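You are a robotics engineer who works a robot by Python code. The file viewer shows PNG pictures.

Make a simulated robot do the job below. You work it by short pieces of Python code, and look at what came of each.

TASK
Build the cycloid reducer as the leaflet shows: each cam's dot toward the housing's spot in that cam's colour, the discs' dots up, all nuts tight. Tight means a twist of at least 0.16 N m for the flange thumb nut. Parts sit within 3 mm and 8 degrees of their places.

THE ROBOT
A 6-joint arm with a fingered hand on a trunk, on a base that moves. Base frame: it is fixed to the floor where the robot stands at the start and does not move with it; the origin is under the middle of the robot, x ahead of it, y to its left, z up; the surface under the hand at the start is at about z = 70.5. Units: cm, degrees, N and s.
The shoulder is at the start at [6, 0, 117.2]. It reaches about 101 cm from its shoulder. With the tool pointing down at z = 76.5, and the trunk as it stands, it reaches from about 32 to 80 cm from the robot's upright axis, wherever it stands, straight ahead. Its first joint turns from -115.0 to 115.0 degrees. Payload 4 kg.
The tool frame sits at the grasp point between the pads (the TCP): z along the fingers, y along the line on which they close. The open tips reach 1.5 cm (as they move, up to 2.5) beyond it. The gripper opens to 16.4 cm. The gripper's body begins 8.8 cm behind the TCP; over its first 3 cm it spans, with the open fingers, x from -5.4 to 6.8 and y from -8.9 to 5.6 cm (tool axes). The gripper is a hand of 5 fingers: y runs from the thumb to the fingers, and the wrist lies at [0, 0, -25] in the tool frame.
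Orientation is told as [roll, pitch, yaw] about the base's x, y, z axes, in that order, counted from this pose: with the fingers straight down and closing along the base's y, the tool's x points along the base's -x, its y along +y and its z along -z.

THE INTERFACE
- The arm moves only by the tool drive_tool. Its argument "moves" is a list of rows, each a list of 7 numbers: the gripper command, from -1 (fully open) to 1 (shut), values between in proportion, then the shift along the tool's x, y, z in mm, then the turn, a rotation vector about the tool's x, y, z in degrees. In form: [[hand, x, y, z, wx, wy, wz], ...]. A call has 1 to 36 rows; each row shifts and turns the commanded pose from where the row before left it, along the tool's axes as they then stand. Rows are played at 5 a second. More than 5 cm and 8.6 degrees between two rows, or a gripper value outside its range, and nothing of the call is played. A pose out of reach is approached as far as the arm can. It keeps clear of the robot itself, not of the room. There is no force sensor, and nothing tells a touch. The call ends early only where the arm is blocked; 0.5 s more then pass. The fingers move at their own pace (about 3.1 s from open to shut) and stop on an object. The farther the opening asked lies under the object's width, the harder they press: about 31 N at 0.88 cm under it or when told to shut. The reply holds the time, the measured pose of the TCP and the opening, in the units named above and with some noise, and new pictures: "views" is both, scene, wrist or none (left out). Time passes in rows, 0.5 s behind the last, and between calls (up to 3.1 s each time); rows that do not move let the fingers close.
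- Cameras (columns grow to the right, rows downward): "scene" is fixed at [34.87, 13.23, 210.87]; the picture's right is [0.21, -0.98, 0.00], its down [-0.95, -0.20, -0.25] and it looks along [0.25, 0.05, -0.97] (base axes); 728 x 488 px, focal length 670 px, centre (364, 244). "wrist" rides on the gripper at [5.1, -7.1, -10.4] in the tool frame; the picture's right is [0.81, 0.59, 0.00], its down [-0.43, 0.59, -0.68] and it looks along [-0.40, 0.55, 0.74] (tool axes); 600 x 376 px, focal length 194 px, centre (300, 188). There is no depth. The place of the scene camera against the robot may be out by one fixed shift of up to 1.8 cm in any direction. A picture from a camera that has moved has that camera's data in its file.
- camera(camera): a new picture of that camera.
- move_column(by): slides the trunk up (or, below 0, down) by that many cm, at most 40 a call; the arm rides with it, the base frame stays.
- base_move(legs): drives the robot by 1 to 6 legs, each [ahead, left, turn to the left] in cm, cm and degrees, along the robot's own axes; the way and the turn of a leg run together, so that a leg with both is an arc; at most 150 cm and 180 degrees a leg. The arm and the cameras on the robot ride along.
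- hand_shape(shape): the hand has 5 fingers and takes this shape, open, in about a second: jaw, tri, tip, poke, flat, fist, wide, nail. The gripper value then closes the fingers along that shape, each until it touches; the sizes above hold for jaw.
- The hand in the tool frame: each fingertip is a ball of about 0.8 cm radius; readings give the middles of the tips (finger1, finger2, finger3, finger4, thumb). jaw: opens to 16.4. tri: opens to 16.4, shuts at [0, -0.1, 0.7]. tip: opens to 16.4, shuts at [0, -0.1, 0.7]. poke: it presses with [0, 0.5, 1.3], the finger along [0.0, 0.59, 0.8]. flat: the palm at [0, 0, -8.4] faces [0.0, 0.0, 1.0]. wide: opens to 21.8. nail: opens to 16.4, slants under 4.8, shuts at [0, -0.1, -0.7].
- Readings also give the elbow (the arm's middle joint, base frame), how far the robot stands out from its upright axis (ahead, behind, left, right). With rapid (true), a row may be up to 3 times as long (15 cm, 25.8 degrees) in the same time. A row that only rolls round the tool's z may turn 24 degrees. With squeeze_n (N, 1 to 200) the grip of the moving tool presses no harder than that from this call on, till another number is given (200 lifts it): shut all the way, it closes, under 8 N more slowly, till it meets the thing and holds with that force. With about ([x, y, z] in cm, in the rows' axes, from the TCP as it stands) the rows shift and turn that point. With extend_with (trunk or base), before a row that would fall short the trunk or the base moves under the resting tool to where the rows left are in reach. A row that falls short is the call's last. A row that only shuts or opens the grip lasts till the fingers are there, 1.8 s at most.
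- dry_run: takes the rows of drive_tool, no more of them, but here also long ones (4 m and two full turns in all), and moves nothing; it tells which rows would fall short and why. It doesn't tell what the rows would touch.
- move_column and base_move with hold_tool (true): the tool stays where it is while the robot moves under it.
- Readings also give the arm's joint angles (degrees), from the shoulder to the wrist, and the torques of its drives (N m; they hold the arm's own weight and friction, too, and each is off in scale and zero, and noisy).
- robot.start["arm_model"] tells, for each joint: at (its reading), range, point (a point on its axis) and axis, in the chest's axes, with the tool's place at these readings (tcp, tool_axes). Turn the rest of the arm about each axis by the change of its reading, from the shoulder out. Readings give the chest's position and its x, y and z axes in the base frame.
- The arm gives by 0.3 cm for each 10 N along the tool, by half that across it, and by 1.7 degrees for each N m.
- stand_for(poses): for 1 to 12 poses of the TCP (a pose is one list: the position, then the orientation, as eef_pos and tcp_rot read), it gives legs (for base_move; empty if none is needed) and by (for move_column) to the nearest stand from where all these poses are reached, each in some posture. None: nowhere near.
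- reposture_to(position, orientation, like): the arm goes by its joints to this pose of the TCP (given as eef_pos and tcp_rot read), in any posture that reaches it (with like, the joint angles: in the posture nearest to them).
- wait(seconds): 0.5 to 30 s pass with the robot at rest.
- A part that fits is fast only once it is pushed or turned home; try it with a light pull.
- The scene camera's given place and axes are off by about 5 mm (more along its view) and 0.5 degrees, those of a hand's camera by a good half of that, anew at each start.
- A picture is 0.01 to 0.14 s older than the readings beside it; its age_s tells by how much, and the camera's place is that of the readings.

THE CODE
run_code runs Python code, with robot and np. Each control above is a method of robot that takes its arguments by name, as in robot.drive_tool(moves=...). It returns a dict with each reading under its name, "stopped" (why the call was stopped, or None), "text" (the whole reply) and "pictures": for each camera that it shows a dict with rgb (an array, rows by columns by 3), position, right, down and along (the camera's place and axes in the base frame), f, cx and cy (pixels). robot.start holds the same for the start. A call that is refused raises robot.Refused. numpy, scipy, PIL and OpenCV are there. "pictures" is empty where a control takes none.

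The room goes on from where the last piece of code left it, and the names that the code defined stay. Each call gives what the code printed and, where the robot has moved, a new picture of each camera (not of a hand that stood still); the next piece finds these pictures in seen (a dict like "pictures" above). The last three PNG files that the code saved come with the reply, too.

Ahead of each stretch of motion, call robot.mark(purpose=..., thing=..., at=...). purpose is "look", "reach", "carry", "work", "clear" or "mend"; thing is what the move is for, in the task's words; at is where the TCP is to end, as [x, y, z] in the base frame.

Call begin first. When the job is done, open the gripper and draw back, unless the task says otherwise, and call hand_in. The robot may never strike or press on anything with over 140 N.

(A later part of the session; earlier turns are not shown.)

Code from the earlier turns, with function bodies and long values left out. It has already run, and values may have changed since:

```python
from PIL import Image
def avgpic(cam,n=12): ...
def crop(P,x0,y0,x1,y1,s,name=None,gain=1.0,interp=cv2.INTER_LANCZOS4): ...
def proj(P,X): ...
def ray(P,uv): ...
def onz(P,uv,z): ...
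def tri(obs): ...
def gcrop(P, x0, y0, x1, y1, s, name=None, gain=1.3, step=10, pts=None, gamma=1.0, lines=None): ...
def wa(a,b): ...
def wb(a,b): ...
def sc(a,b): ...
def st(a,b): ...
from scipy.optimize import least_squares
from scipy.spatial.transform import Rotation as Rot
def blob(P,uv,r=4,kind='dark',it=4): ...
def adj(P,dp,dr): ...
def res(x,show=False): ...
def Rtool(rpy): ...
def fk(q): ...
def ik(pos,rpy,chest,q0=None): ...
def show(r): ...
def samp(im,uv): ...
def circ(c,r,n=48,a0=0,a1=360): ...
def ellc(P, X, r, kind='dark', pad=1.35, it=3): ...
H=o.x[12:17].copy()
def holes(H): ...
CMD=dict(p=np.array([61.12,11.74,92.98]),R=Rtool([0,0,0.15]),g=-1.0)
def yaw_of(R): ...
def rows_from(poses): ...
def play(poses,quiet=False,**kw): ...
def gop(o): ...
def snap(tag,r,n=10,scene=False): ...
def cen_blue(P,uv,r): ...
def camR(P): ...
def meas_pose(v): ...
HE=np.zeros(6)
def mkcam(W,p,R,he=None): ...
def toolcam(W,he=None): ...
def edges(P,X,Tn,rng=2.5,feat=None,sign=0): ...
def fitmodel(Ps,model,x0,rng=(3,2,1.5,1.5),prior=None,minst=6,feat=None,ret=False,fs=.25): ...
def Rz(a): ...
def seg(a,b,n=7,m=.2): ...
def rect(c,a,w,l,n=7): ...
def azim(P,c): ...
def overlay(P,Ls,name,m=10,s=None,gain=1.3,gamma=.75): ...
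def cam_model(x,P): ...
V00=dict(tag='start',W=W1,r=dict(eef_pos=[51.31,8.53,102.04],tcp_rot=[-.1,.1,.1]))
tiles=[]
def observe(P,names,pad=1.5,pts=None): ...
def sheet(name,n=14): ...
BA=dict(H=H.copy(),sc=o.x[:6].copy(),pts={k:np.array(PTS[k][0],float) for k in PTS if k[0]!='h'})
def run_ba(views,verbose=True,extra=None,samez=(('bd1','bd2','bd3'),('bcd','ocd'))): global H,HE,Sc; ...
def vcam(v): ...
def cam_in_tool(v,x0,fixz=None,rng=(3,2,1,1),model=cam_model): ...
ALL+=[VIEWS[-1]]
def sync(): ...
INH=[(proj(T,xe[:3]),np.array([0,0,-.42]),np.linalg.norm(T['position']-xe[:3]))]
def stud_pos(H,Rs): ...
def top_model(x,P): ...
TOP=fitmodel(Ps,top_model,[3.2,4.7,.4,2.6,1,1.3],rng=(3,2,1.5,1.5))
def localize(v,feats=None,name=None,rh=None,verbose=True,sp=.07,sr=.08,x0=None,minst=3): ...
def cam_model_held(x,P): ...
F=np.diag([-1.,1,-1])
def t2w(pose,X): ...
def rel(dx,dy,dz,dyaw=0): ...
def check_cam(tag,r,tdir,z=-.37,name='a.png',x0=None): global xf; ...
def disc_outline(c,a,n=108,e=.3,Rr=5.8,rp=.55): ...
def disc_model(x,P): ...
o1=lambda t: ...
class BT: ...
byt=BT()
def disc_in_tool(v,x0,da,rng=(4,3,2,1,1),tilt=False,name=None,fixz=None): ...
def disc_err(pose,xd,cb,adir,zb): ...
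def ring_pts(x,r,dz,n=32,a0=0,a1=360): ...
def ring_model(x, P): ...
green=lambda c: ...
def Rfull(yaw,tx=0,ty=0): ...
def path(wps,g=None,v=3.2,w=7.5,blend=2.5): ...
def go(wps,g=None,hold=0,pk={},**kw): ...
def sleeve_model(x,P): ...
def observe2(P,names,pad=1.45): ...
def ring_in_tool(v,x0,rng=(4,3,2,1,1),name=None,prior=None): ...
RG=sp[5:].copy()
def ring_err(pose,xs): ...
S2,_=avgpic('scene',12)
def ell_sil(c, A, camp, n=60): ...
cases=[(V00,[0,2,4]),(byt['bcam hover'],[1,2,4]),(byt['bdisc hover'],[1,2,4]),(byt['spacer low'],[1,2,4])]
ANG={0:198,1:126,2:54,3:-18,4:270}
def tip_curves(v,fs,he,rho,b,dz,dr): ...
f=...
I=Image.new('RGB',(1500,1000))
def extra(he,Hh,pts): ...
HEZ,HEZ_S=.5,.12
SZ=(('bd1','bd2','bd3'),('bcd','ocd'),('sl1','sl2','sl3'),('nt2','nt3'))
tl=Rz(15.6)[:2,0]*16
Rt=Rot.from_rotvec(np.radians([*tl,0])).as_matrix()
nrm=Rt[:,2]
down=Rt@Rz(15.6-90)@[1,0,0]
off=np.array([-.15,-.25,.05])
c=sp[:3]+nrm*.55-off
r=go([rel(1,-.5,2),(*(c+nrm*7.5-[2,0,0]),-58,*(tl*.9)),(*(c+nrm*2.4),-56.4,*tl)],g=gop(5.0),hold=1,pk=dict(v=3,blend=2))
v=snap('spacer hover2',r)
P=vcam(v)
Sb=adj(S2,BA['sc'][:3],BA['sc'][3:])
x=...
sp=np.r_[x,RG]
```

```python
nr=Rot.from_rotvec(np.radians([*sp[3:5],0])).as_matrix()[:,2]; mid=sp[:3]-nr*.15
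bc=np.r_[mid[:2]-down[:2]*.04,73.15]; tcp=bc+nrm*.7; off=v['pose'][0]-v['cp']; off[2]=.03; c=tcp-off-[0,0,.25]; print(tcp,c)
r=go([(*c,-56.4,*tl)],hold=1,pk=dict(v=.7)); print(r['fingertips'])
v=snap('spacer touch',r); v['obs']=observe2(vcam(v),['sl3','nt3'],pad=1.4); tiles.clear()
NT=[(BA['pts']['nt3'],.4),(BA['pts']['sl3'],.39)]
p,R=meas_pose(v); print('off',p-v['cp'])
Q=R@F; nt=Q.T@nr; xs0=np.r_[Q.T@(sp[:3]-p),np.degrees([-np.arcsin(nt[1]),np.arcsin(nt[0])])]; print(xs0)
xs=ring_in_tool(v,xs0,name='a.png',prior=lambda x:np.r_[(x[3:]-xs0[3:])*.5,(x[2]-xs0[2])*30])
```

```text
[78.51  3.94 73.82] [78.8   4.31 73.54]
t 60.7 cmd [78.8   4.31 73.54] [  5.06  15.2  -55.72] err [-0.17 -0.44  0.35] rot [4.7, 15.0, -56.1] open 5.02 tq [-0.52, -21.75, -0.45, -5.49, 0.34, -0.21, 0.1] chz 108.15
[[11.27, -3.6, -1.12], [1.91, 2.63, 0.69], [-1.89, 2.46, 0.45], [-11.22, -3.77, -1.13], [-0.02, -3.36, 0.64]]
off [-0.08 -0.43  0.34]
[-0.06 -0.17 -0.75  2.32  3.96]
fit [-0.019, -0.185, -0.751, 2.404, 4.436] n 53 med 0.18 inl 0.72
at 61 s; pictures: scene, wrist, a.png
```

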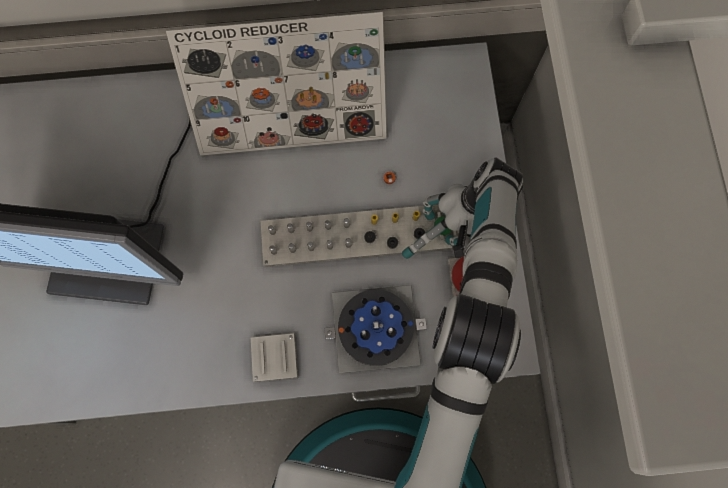

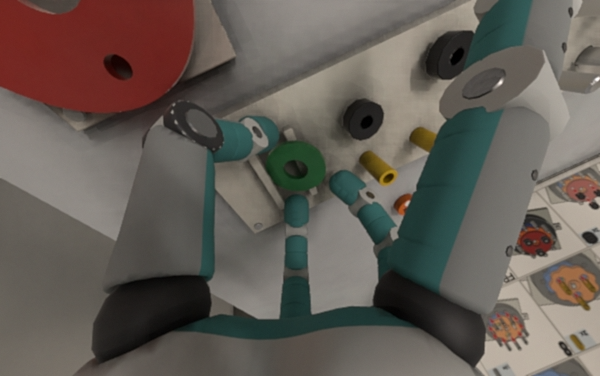

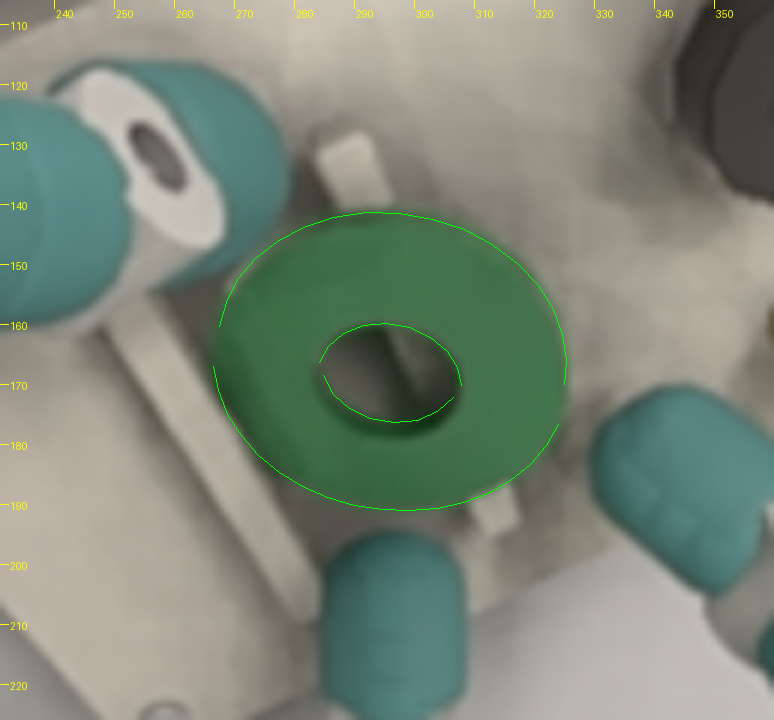

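```python
th=Rz(-56.4+270)@[1,0,0]; up=Rz(105.6)@[1,0,0]
p0=CMD['p']+th*.1+[0,0,.2]; R0=CMD['R']; g1=gop(2.8)
ps=[(p0,R0,CMD['g']),(p0,R0,g1),(p0,R0,g1),(p0,R0,g1)]
for dz in (.25,.6,1.1,1.7,2.2): ps.append((p0+[0,0,dz]+up*min(dz,1)*.25,R0,g1))
r=play(ps,squeeze_n=6); print(r['fingertips'])
v=snap('spacer lift',r)
xs=ring_in_tool(v,[-.05,-.1,-.6,2.4,4.4],name='a.png')
```

```text
t 63.0 cmd [78.65  4.49 75.94] [  5.06  15.2  -55.72] err [-0.34 -0.39  0.01] rot [4.7, 15.2, -56.0] open 3.66 tq [1.09, -27.9, 0.16, -7.75, 0.28, 0.25, 0.14] chz 108.04
[[9.72, -3.13, 0.18], [1.52, 2.13, 0.62], [-1.44, 2.18, 0.57], [-9.75, -3.23, 0.03], [0.05, -2.64, 0.61]]
fit [0.004, -0.124, -0.648, 1.371, 4.484] n 42 med 0.14 inl 0.9
at 63 s; pictures: scene, wrist, a.png
```

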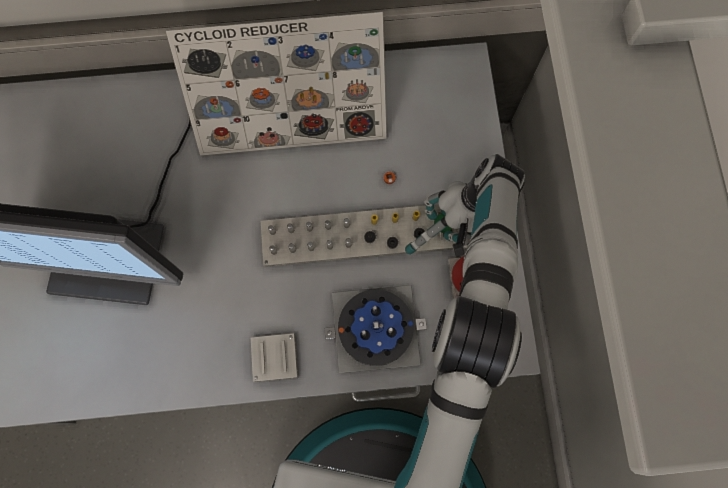

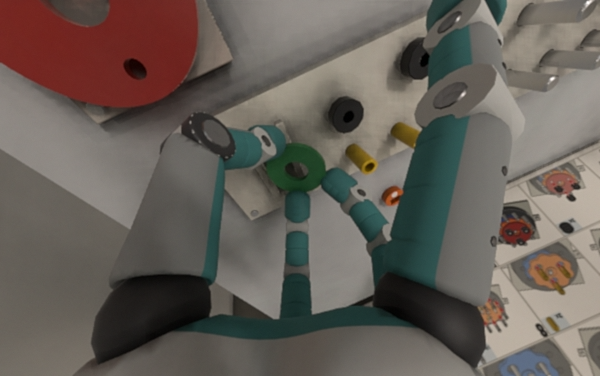

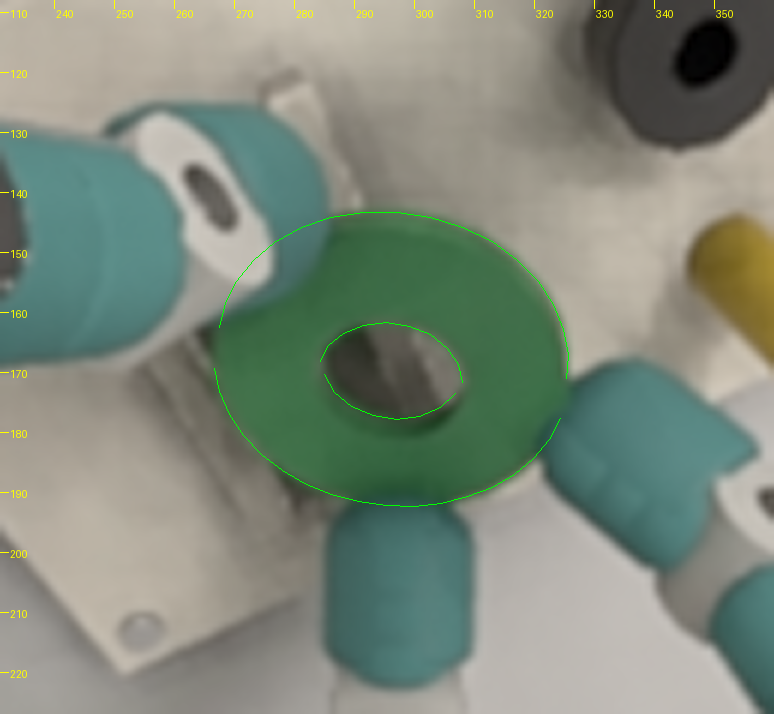

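```python
HEZ,HEZ_S=.27,.05
run_ba(ALL,verbose=False,extra=extra,samez=SZ); sync()
xs=ring_in_tool(v,xs,rng=(2,1,1))
robot.mark(purpose='carry',thing='green spacer',at=[H[0],H[1],76.1])
psi=-77; tt=-(Rz(psi)@[1.6,4.4,0])[:2]
Q=Rfull(psi,*tt)@F; OFF=np.array([-.18,-.27,.08])
t=np.array([H[0],H[1],79.6])-Q@xs[:3]-OFF
r=go([rel(0,0,2),(73,6.5,81.3,-61,*(tl*.7)),(t[0],t[1],81.5,psi,*tt),(*t,psi,*tt)],hold=1,pk=dict(v=2.4,blend=1.5)); print(r['fingertips'])
v=snap('spacer over2',r)
pose=localize(v)
xs=ring_in_tool(v,xs,name='a.png'); e=ring_err(pose,xs)
```

```text
scene rms 0.058
HE [-0.07  0.38  0.26 -0.03  0.12 -0.47] sd [0.04 0.05 0.05 0.09 0.08 0.1 ]
scene [ 0.1  -0.26  0.38 -0.16 -0.19 -0.42]
H [54.209, 13.923, 73.664, 5.792, 107.221] sd [0.03 0.04 0.08 0.01 0.1 ]
fit [-0.008, -0.138, -0.493, 1.371, 4.486] n 42 med 0.14 inl 0.9
t 66.4 cmd [54.53 14.26 80.01] [ -1.6   -4.4  -76.94] err [-0.43 -0.28  0.03] rot [-1.9, -4.4, -77.1] open 3.61 tq [2.03, -17.3, 0.01, -5.16, 0.05, -0.05, 0.01] chz 108.18
[[9.72, -3.13, 0.18], [1.52, 2.13, 0.62], [-1.49, 2.23, 0.63], [-9.75, -3.23, 0.03], [0.05, -2.64, 0.61]]
loc spacer over2 d [ 0.06  0.04  0.03 -0.   -0.03  0.02  0.03] used [ 0  1  2  7  8  9 10] pos [54.3  13.97 80.1 ] rot [ -1.86  -4.43 -77.1 ] off [-0.23 -0.29  0.09]
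fit [-0.088, -0.261, -0.32, 1.991, 9.202] n 43 med 0.19 inl 0.86
ring bottom - shaft top [-0.19  0.07  3.16] normal deg [ 0.92 -4.67]
at 66 s; pictures: scene, wrist, a.png
```

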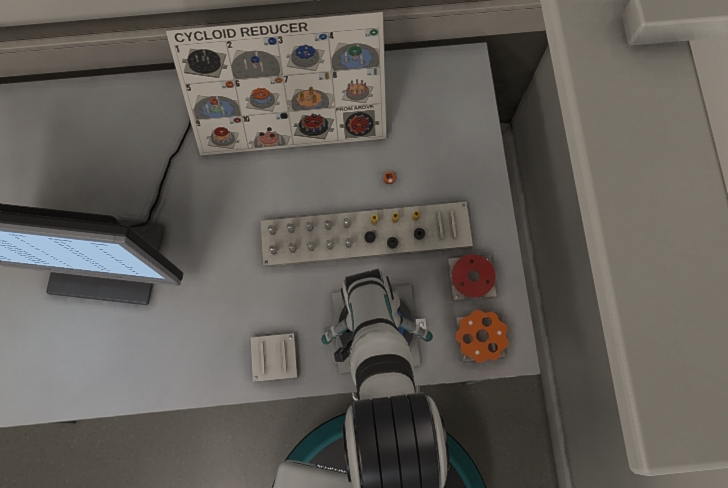

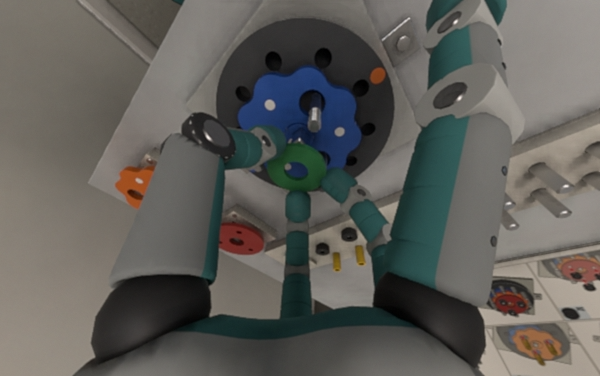

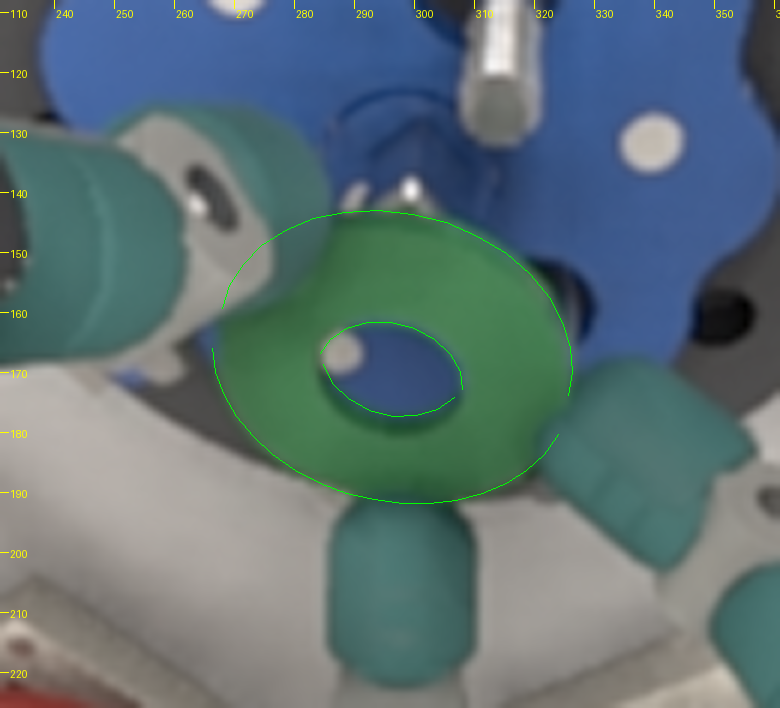

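```python
def ring_held(v,x0,name=None,cxy=(.04,-.06)):
    T=toolcam(v['W'])
    def m(x,P):
        y=np.r_[x[:5],RG[0]*x[5],x[6],RG[2]]
        return [ring_pts(y,y[5],-y[7],16,150,238),ring_pts(y,y[5],-y[7],4,308,325),ring_pts(y,y[5],0,10,335,385),ring_pts(y,y[5],0,8,75,100),ring_pts(y,y[6],0,12,160,310),ring_pts(y,y[6],-y[7],10,-20,120)]
    x=fitmodel(T,m,np.r_[x0[:5],1.02,.85],rng=(3,2,1,1),feat=green,minst=5,prior=lambda x:np.r_[(x[:2]-cxy)*12,(x[5]-1)*5])
    if name: overlay(T,m(x,T),name,m=25)
    return x
for tag in('spacer lift','spacer over2'): xs=ring_held(byt[tag],[.03,-.11,-.55,2,6],name='b.png')
e=ring_err(pose,xs)
```

```text
fit [0.068, -0.07, -0.644, 2.9, 4.444, 1.008, 0.81] n 58 med 0.09 inl 0.93
fit [0.05, -0.068, -0.641, 2.0, 8.546, 1.036, 0.852] n 62 med 0.18 inl 0.85
ring bottom - shaft top [ 0.02 -0.05  2.84] normal deg [ 0.77 -4.04]
at 66 s; pictures: b.png
```

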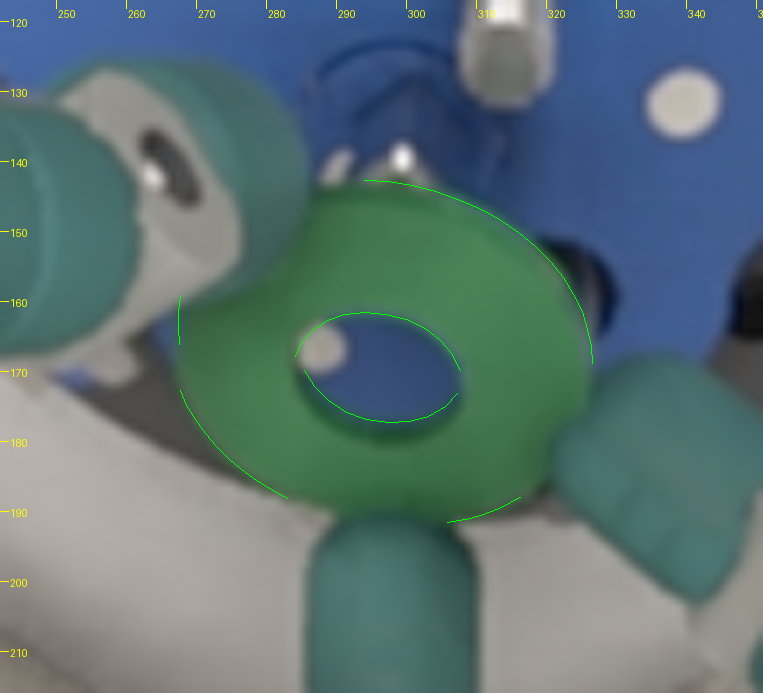

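```python
r=go([rel(-.02,.05,-2.62)],hold=1,pk=dict(v=.9))
v=snap('spacer at shaft',r); pose=localize(v); xs=ring_held(v,xs); e=ring_err(pose,xs)
P=vcam(v); gcrop(P,260,130,335,205,12,'a.png',1.4,gamma=.7,lines=[proj(P,l) for l in rect([H[0],H[1],H[2]+TOP[3]],H[4],.92,1.23)]);
```

```text
t 68.1 cmd [54.51 14.31 77.39] [ -1.6   -4.4  -76.94] err [-0.19 -0.44  0.19] rot [-1.9, -4.4, -77.2] open 2.79 tq [1.44, -17.88, -0.11, -4.86, -0.08, 0.01, 0.06] chz 108.18
loc spacer at shaft d [ 0.02  0.06  0.08 -0.01 -0.01  0.11  0.03] used [ 0  1  7  8  9 10] pos [54.41 13.97 77.56] rot [ -1.91  -4.41 -77.08] off [-0.1  -0.34  0.17]
fit [0.035, -0.057, -0.378, -5.023, 20.184, 1.018, 0.85] n 17 med 0.12 inl 0.94
ring bottom - shaft top [0.09 0.04 0.58] normal deg [ 10.01 -13.69]
at 68 s; pictures: scene, wrist, a.png
```

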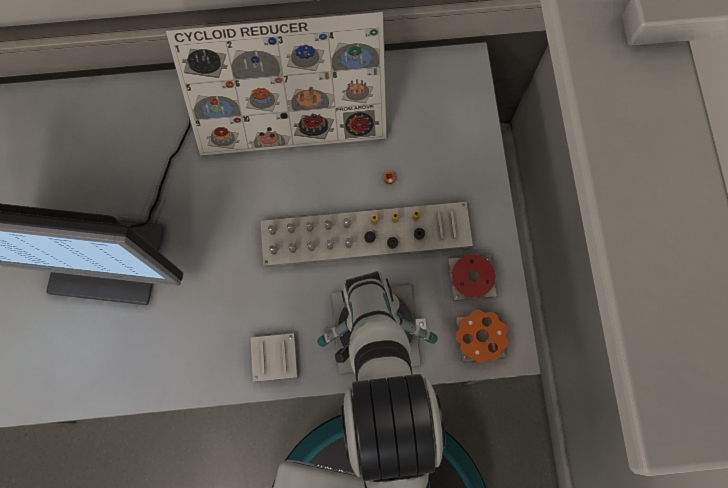

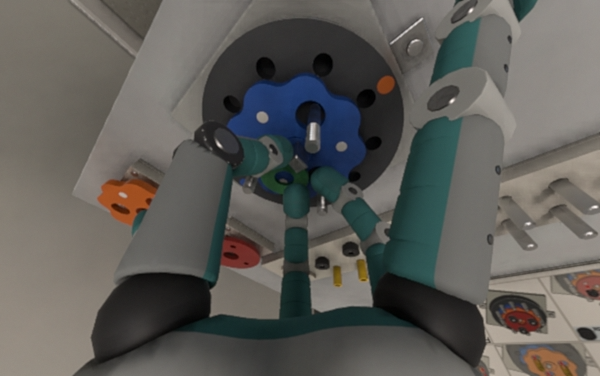

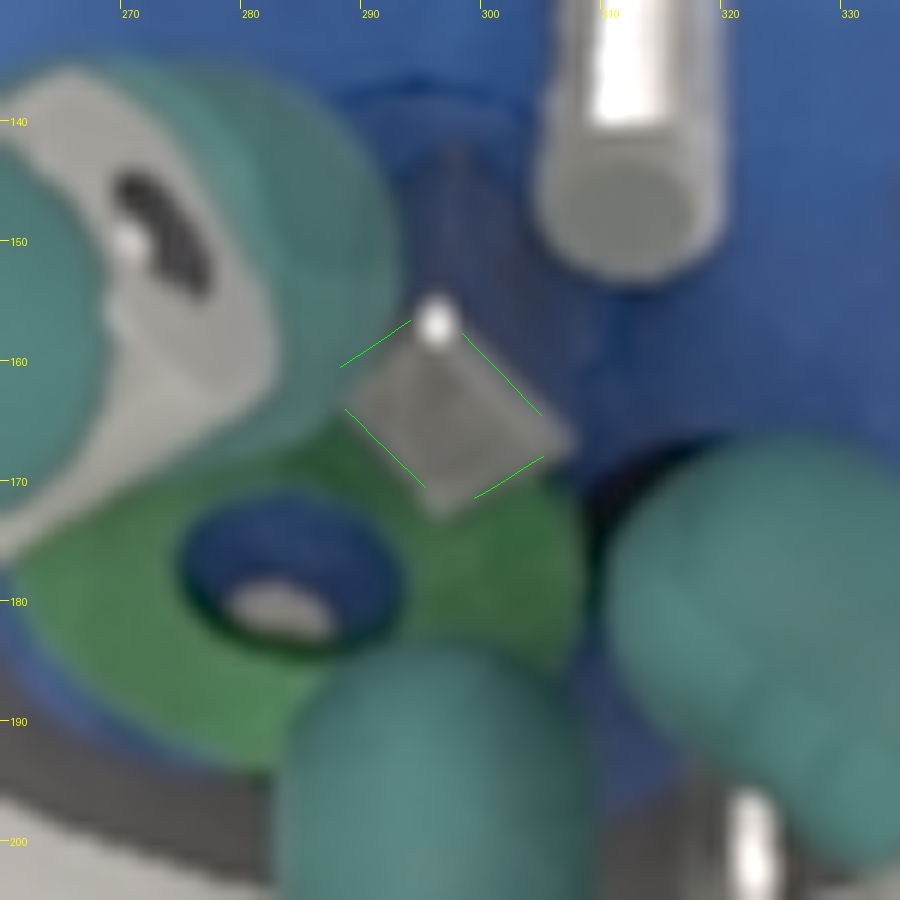

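```python
robot.mark(purpose='mend',thing='green spacer (dropped on the blue disc)',at=[56.2,12.1,76])
P=vcam(v); c=onz(P,(284,178),H[2]+1.2); print(c,c[:2]-H[:2])
r=go([rel(0,0,3.4),(CMD['p'][0]+.8,CMD['p'][1]-.8,81.5,-77,0,0)],hold=0,pk=dict(v=2,blend=1),quiet=True)
r=robot.hand_shape(shape='nail'); print(r['fingertips'],r['opening'])
r=go([rel(0,0,0)],g=gop(4.8),hold=3); print(r['fingertips'])
v=snap('nail look',r); pose=localize(v)
gcrop(v['W'],210,80,400,270,6,'a.png',1.4,gamma=.75);
```

```text
[56.13 11.72 74.86] [ 1.92 -2.2 ]
[[11.14, -3.6, -1.0], [4.91, 6.87, 0.79], [-4.83, 6.68, 0.97], [-11.28, -3.7, -0.97], [0.02, -8.55, 0.8]] 15.37
t 73.5 cmd [55.31 13.51 81.5 ] [  0.   0. -77.] err [-0.2  -0.32  0.07] rot [-0.1, 0.0, -77.3] open 4.88 tq [1.38, -16.55, 0.05, -5.37, 0.01, -0.06, 0.12] chz 108.18
[[11.3, -3.73, -1.09], [1.8, 2.62, -0.86], [-1.88, 2.53, -0.71], [-11.2, -3.52, -1.1], [-0.03, -3.27, -0.65]]
loc nail look d [ 0.07 -0.05  0.06 -0.03 -0.02  0.08  0.03] used [ 0  1  2  7  8  9 10] pos [55.28 13.15 81.58] rot [ -0.12  -0.05 -77.16] off [-0.03 -0.35  0.08]
at 74 s; pictures: scene, wrist, a.png
```

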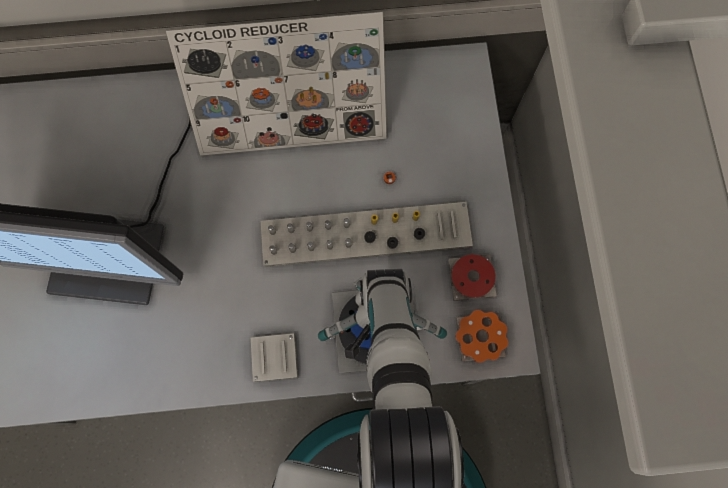

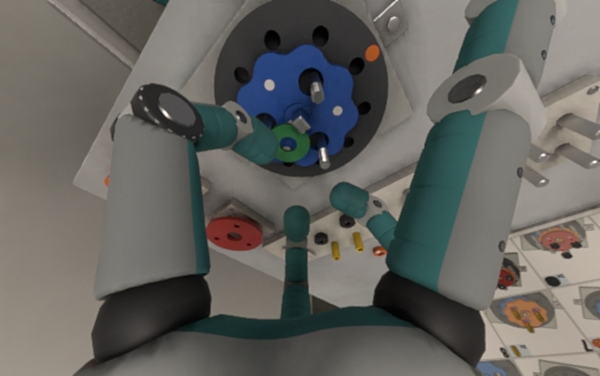

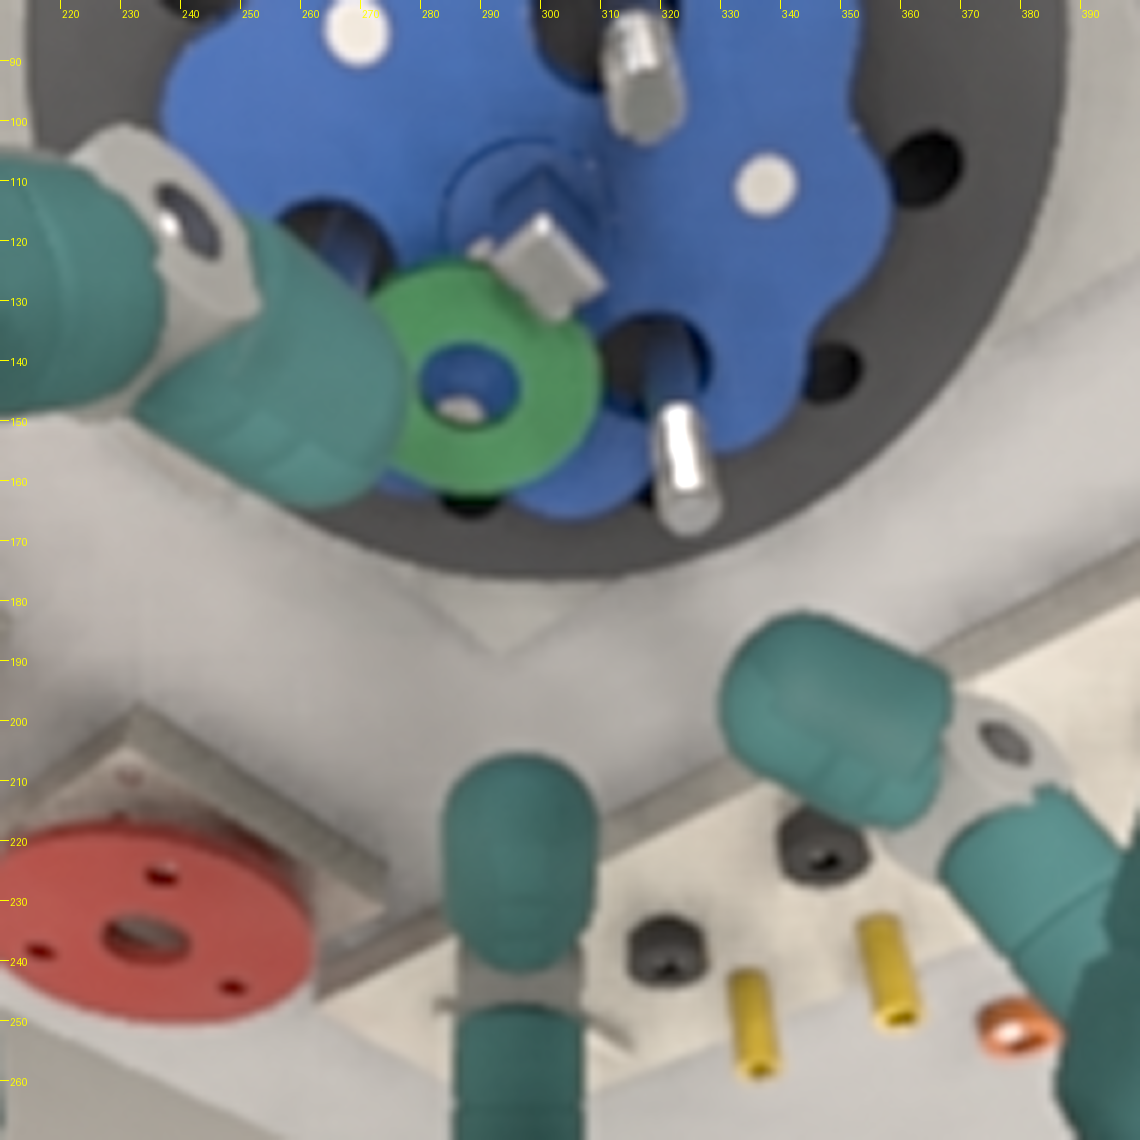

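```python
P=vcam(v); GD=H[4]-150   # direction of the gap between the two studs
def ring_flat(P,c0,z,tilt=(0,0),name=None):
    x=fitmodel(P,lambda x,P:ring_model(np.r_[x[:2],z,tilt,x[2],x[3],.3],P),[c0[0],c0[1],2.03,.83],rng=(3,2,1,1),feat=green,minst=6)
    if name: overlay(P,ring_model(np.r_[x[:2],z,tilt,x[2],x[3],.3],P),name,m=25)
    g=Rz(-GD)@[x[0]-H[0],x[1]-H[1],0]; print('gap frame',g[:2]); return np.r_[x[:2],z]
ZD=H[2]+.8
rc=ring_flat(P,(56.13,11.72),ZD+.42,(Rz(GD+90)@[3.4,0,0])[:2],'b.png')
psi=-88; gx=Rz(GD)@[1,0,0]
tt=(Rz(psi+126)@[0,3.0,0])[:2]     # lean so that finger 2 is the lowest
Q=Rfull(psi,*tt)@F; f2=np.array([-1.87,2.6,.72]); print((Q@f2),Q@[1.87,2.6,.72],Q@[0,-3.25,.72])
OFF=np.array([-.1,-.3,.12])
c=np.r_[rc[:2],ZD+.8+.1]-Q@f2-OFF; print(c)
r=go([(c[0],c[1],80.2,psi,*tt),(c[0],c[1],c[2]+.9,psi,*tt)],hold=1,pk=dict(v=1.8,blend=1.2)); print(r['fingertips'])
v=snap('slide pre',r); pose=localize(v); print('ball - hole',t2w(pose,f2)-rc)
gcrop(v['W'],230,90,400,260,6,'a.png',1.4,gamma=.75);
```

```text
fit [56.2, 11.724, 2.101, 0.864] n 41 med 0.11 inl 0.93
gap frame [ 2.95 -0.26]
[2.56 1.98 0.55] [ 2.69 -1.76  0.67] [-3.22 -0.09  0.86]
[53.74 10.04 74.69]
t 75.2 cmd [53.74 10.04 75.59] [ -2.43  -1.76 -87.96] err [-0.09 -0.31  0.09] rot [-2.8, -2.1, -88.3] open 4.88 tq [2.07, -18.08, -0.29, -4.31, 0.12, -0.11, 0.06] chz 108.18
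[[11.3, -3.73, -1.09], [1.8, 2.62, -0.86], [-1.88, 2.53, -0.71], [-11.32, -3.65, -1.02], [-0.03, -3.27, -0.65]]
loc slide pre d [ 0.01 -0.04 -0.05  0.06  0.04  0.03  0.04] used [ 0  7  8  9 11] pos [53.71  9.68 75.67] rot [ -2.85  -1.96 -88.23] off [-0.03 -0.37  0.08]
ball - hole [ 0.08 -0.08  1.31]
at 75 s; pictures: scene, wrist, b.png, a.png
```

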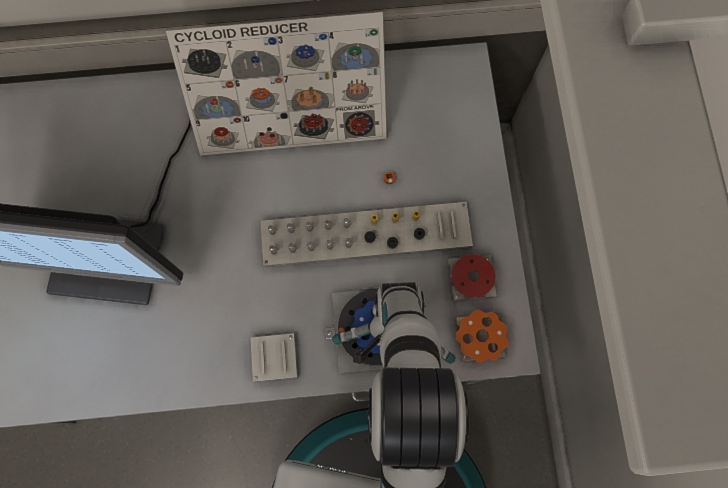

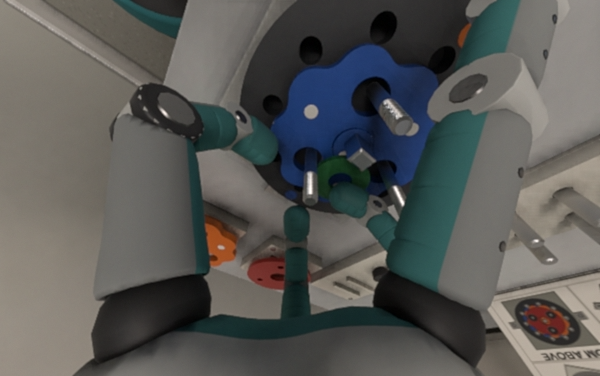

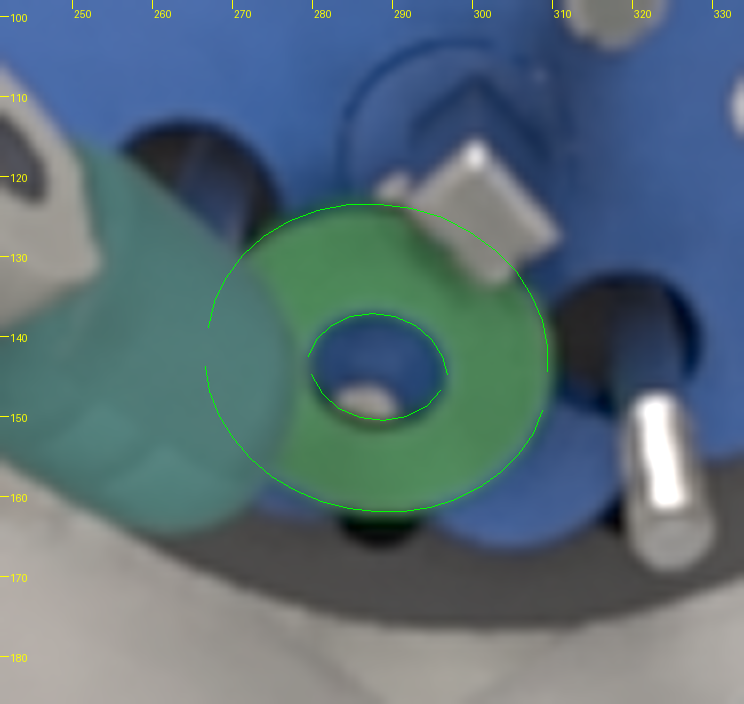

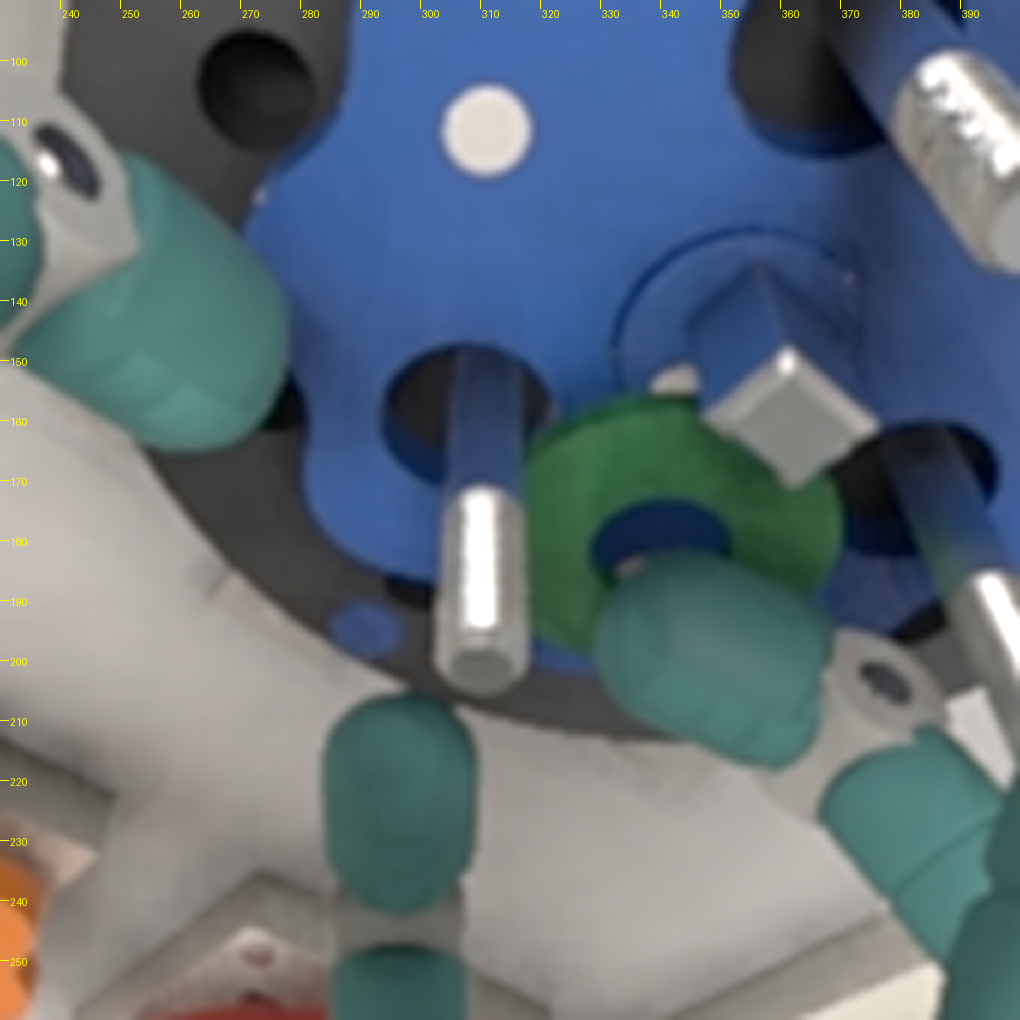

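```python
d=Rz(GD)@[1.5,.28,0]
r=go([rel(-.08,.08,-.88)],hold=0,pk=dict(v=.45)); print(r['fingertips'])
r=go([rel(d[0],d[1],0)],hold=1,pk=dict(v=.4)); print(r['fingertips'])
v=snap('slide post',r); pose=localize(v); print('ball',t2w(pose,f2))
rc2=ring_flat(vcam(v),rc[:2]+d[:2]*.92,ZD+.3,(0,0),'a.png')
```

```text
t 76.2 cmd [53.66 10.12 74.71] [ -2.43  -1.76 -87.96] err [-0.13 -0.26  0.2 ] rot [-2.8, -2.1, -88.3] open 4.88 tq [0.58, -17.52, 0.0, -4.36, -0.03, 0.0, 0.13] chz 108.18
[[11.3, -3.73, -1.09], [1.8, 2.62, -0.86], [-1.88, 2.53, -0.71], [-11.32, -3.65, -1.02], [-0.03, -3.27, -0.65]]
t 77.6 cmd [54.95  9.31 74.71] [ -2.43  -1.76 -87.96] err [-0.21 -0.15  0.15] rot [-2.7, -1.9, -88.2] open 4.88 tq [1.54, -18.08, -0.05, -4.45, -0.03, 0.16, 0.11] chz 108.18
[[11.3, -3.73, -1.09], [1.86, 2.62, -0.77], [-1.88, 2.53, -0.71], [-11.32, -3.65, -1.02], [-0.03, -3.27, -0.65]]
loc slide post d [-0.04 -0.07 -0.03  0.02  0.04  0.02  0.04] used [ 7  8 11] pos [54.83  9.06 74.85] rot [ -2.73  -1.84 -88.2 ] off [-0.12 -0.25  0.13]
ball [57.4  11.03 75.38]
fit [57.049, 11.101, 2.088, 0.892] n 15 med 0.07 inl 0.93
gap frame [ 4.   -0.14]
at 78 s; pictures: scene, wrist, a.png
```

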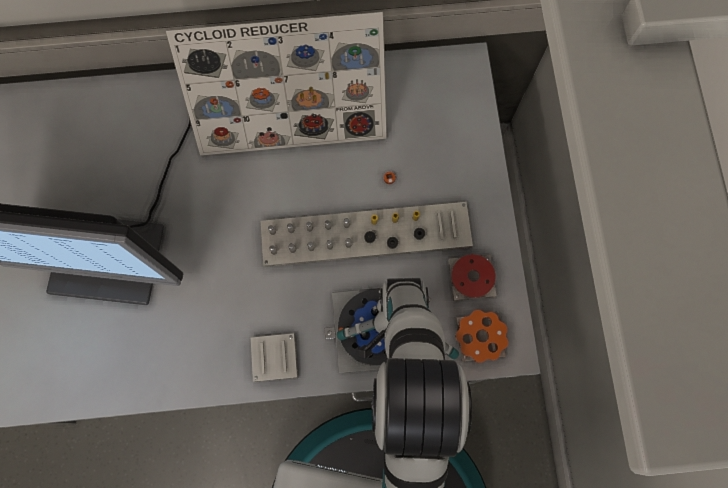

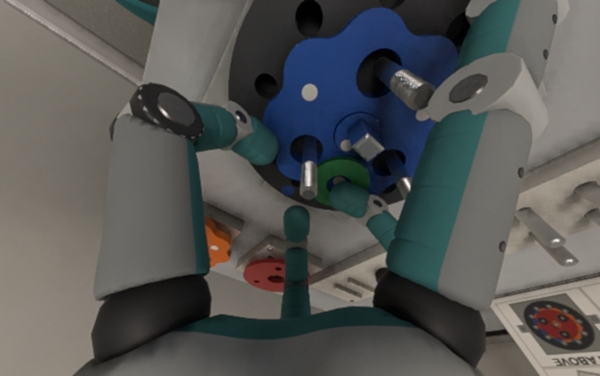

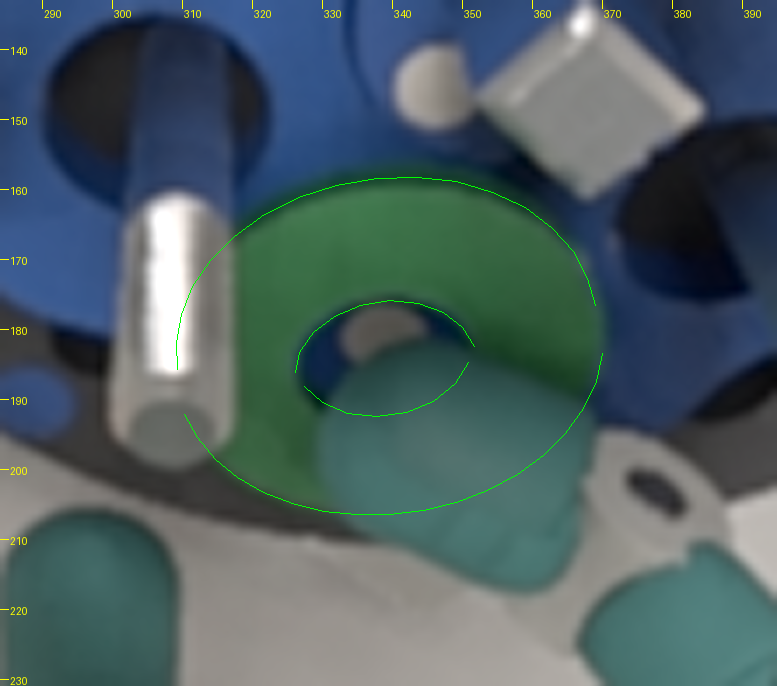

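```python
d=Rz(GD)@[.27,.08,0]; rc3=rc2[:2]+d[:2]
OFF=np.array([-.1,-.27,.12]); c=np.r_[rc3,ZD+1.35]-OFF
m=Rz(GD)@[.7,0,0]
r=go([rel(d[0],d[1],0),rel(d[0],d[1],1.4),(*((CMD['p']+d+c)/2+m)[:2],76.2,-75,0,0),(*c,-61,0,0)],hold=1,pk=dict(v=1.0,w=5,blend=.25)); print(r['fingertips'])
v=snap('nail hover',r); pose=localize(v)
rc2=ring_flat(vcam(v),rc3,ZD+.3,(0,0),'a.png'); print(rc2-pose[0])
```

```text
t 79.7 cmd [57.4  11.25 75.69] [  0.   0. -61.] err [-0.16 -0.34  0.11] rot [-0.4, -0.1, -61.0] open 4.89 tq [1.42, -18.36, -0.17, -4.76, -0.07, -0.01, 0.05] chz 108.18
[[11.3, -3.73, -1.09], [1.91, 2.65, -0.73], [-1.88, 2.53, -0.71], [-11.32, -3.65, -1.02], [-0.03, -3.27, -0.65]]
loc nail hover d [-0.01  0.01 -0.01  0.01 -0.03  0.02  0.04] used [0 1 6 7] pos [57.28 10.98 75.8 ] rot [ -0.42  -0.11 -60.93] off [-0.12 -0.27  0.11]
fit [57.075, 11.049, 2.126, 0.873] n 46 med 0.12 inl 1.0
gap frame [ 4.06 -0.16]
[-0.2   0.07 -1.04]
at 80 s; pictures: scene, wrist, a.png
```

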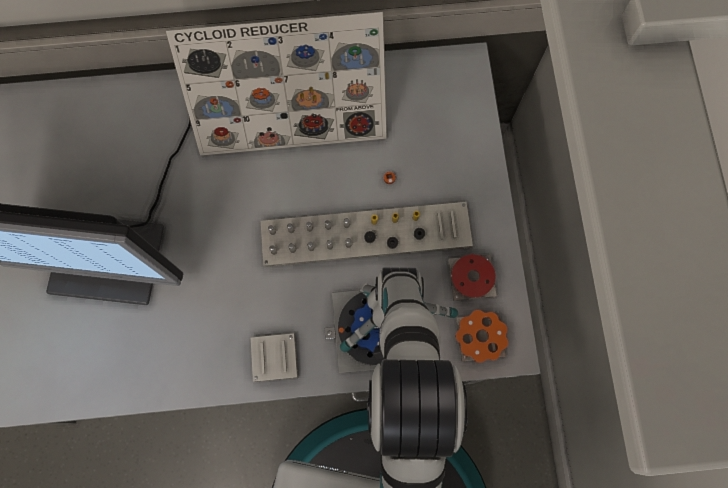

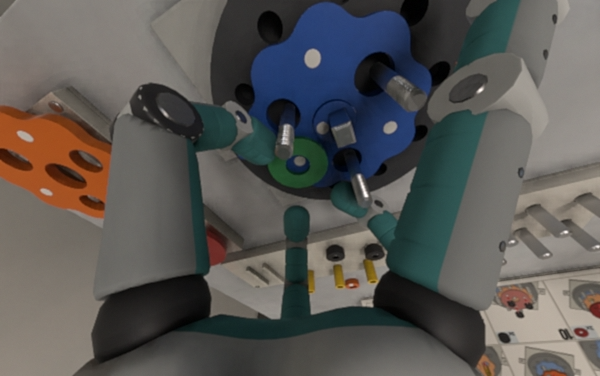

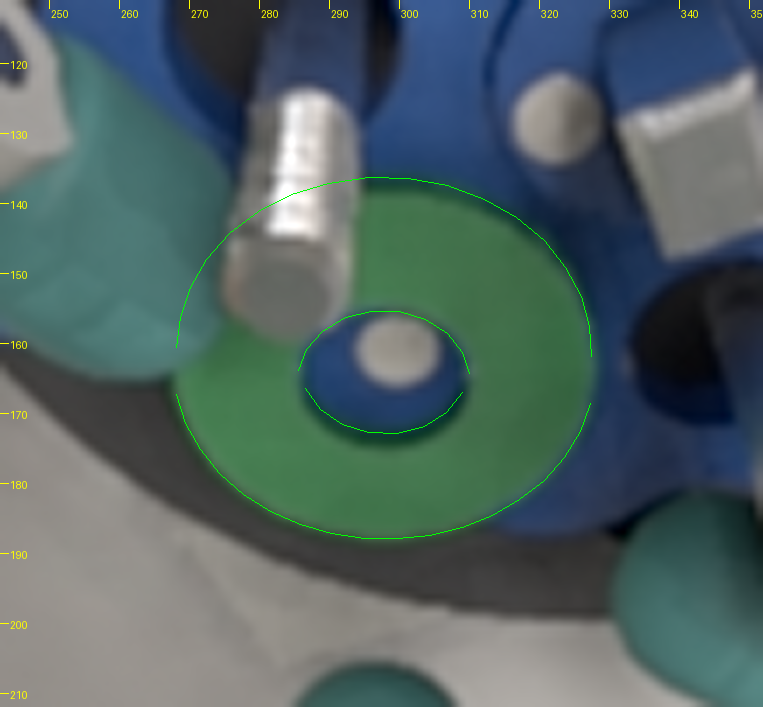

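```python
d=rc2+gx*.06-pose[0]
r=go([rel(d[0],d[1],-.3),rel(d[0],d[1],ZD+.02-pose[0][2])],hold=1,pk=dict(v=.45,blend=.2)); print(r['fingertips'])
v=snap('nail down',r); pose=localize(v)
rc2=ring_flat(vcam(v),rc2,ZD+.3,(0,0),'a.png'); print(rc2-pose[0], ZD)
```

```text
t 81.2 cmd [57.24 11.27 74.38] [  0.   0. -61.] err [-0.16 -0.39  0.19] rot [-0.3, -0.1, -61.1] open 4.89 tq [1.74, -18.56, 0.18, -4.79, 0.08, -0.09, 0.1] chz 108.18
[[11.3, -3.73, -1.09], [1.91, 2.65, -0.73], [-1.88, 2.53, -0.71], [-11.32, -3.65, -1.02], [-0.03, -3.27, -0.65]]
loc nail down d [-0.   -0.05 -0.   -0.   -0.    0.01  0.04] used [7] pos [57.15 10.91 74.49] rot [ -0.39  -0.09 -61.08] off [-0.09 -0.36  0.12]
fit [57.031, 11.031, 2.119, 0.883] n 43 med 0.17 inl 0.84
gap frame [ 4.04 -0.21]
[-0.12  0.12  0.27] 74.4638999427005
at 81 s; pictures: scene, wrist, a.png
```

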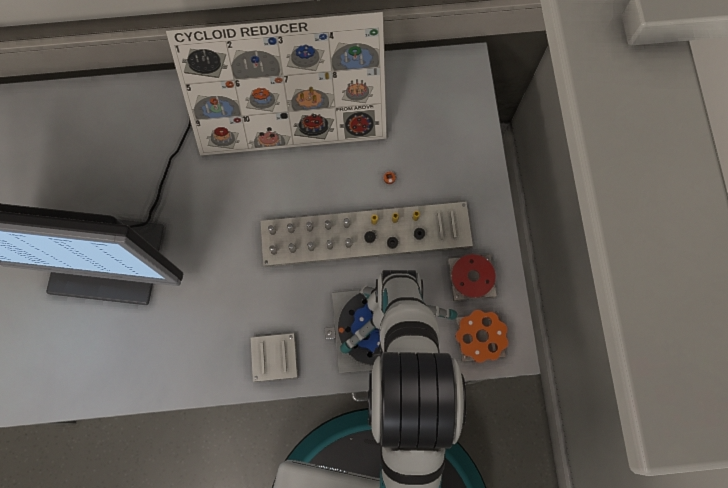

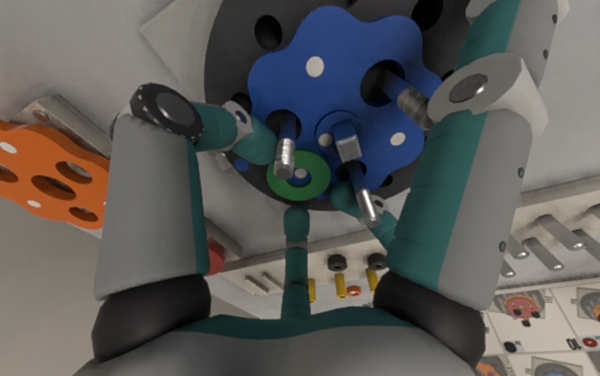

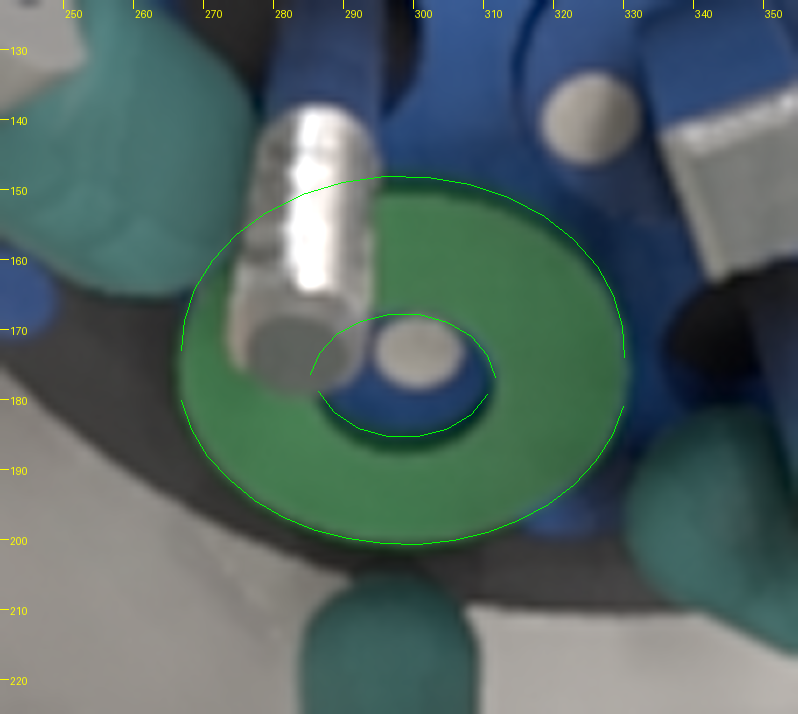

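```python
r=go([rel(-.07,.1,-.2)],hold=1,pk=dict(v=.45)); print(r['fingertips'])
v=snap('nail down2',r); p,R=meas_pose(v); print(p-v['cp'])
T=toolcam(v['W']); T0=toolcam(byt['nail down']['W'])
for TT in (T0,T): x=fitmodel(TT,lambda x,P:ring_model(np.r_[x[:3],0,0,2.12,.88,.3],P),[-.1,0,.3],rng=(3,2,1,1),feat=green,minst=6)
```

```text
t 82.2 cmd [57.17 11.37 74.18] [  0.   0. -61.] err [-0.13 -0.42  0.18] rot [-0.3, -0.1, -61.1] open 4.88 tq [1.25, -18.66, 0.14, -4.64, 0.02, -0.04, 0.1] chz 108.18
[[11.3, -3.73, -1.09], [1.91, 2.65, -0.73], [-1.88, 2.53, -0.71], [-11.32, -3.65, -1.02], [-0.03, -3.27, -0.65]]
[-0.02 -0.39  0.18]
fit [-0.168, -0.047, 0.281] n 43 med 0.17 inl 0.84
fit [-0.064, -0.093, 0.469] n 44 med 0.16 inl 0.82
at 82 s; pictures: scene, wrist
```

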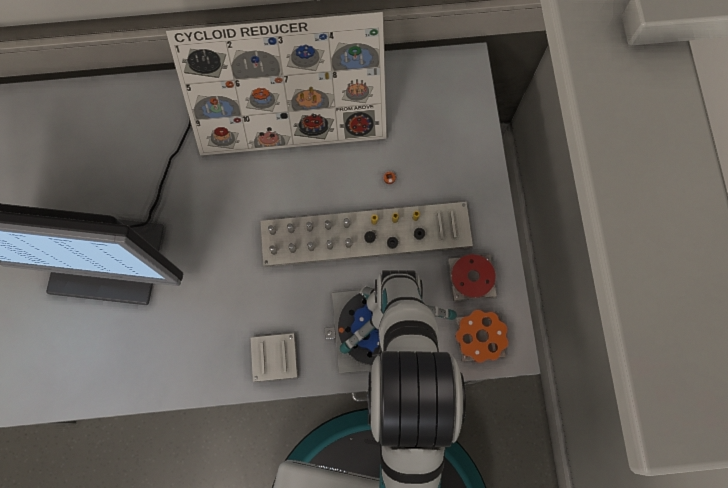

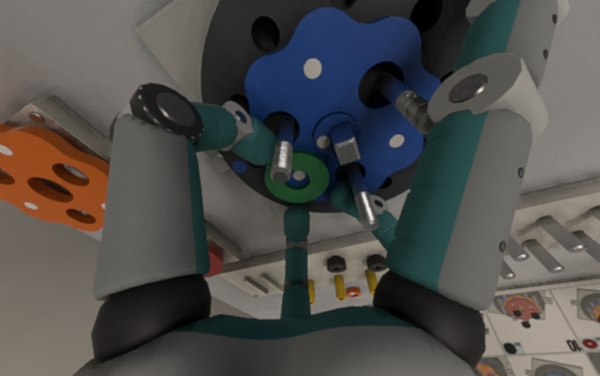

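```python
r=go([rel(0,0,-.2)],hold=1,pk=dict(v=.45)); print(r['fingertips'])
v=snap('nail down3',r); p,R=meas_pose(v); print(p-v['cp'])
T=toolcam(v['W']); x=fitmodel(T,lambda x,P:ring_model(np.r_[x[:3],0,0,2.12,.88,.3],P),[-.1,0,.5],rng=(3,2,1,1),feat=green,minst=6)
```

```text
t 83.2 cmd [57.17 11.37 73.98] [  0.   0. -61.] err [-0.32 -0.29  0.24] rot [-0.5, -0.1, -61.0] open 4.84 tq [1.23, -16.64, 0.33, -3.9, 0.26, -0.17, 0.02] chz 108.19
[[11.3, -3.73, -1.09], [1.81, 2.46, -0.9], [-1.88, 2.53, -0.71], [-11.32, -3.65, -1.02], [-0.04, -3.07, -0.8]]
[-0.2  -0.3   0.25]
fit [0.079, -0.044, 0.495] n 43 med 0.17 inl 0.79
at 83 s; pictures: scene, wrist
```

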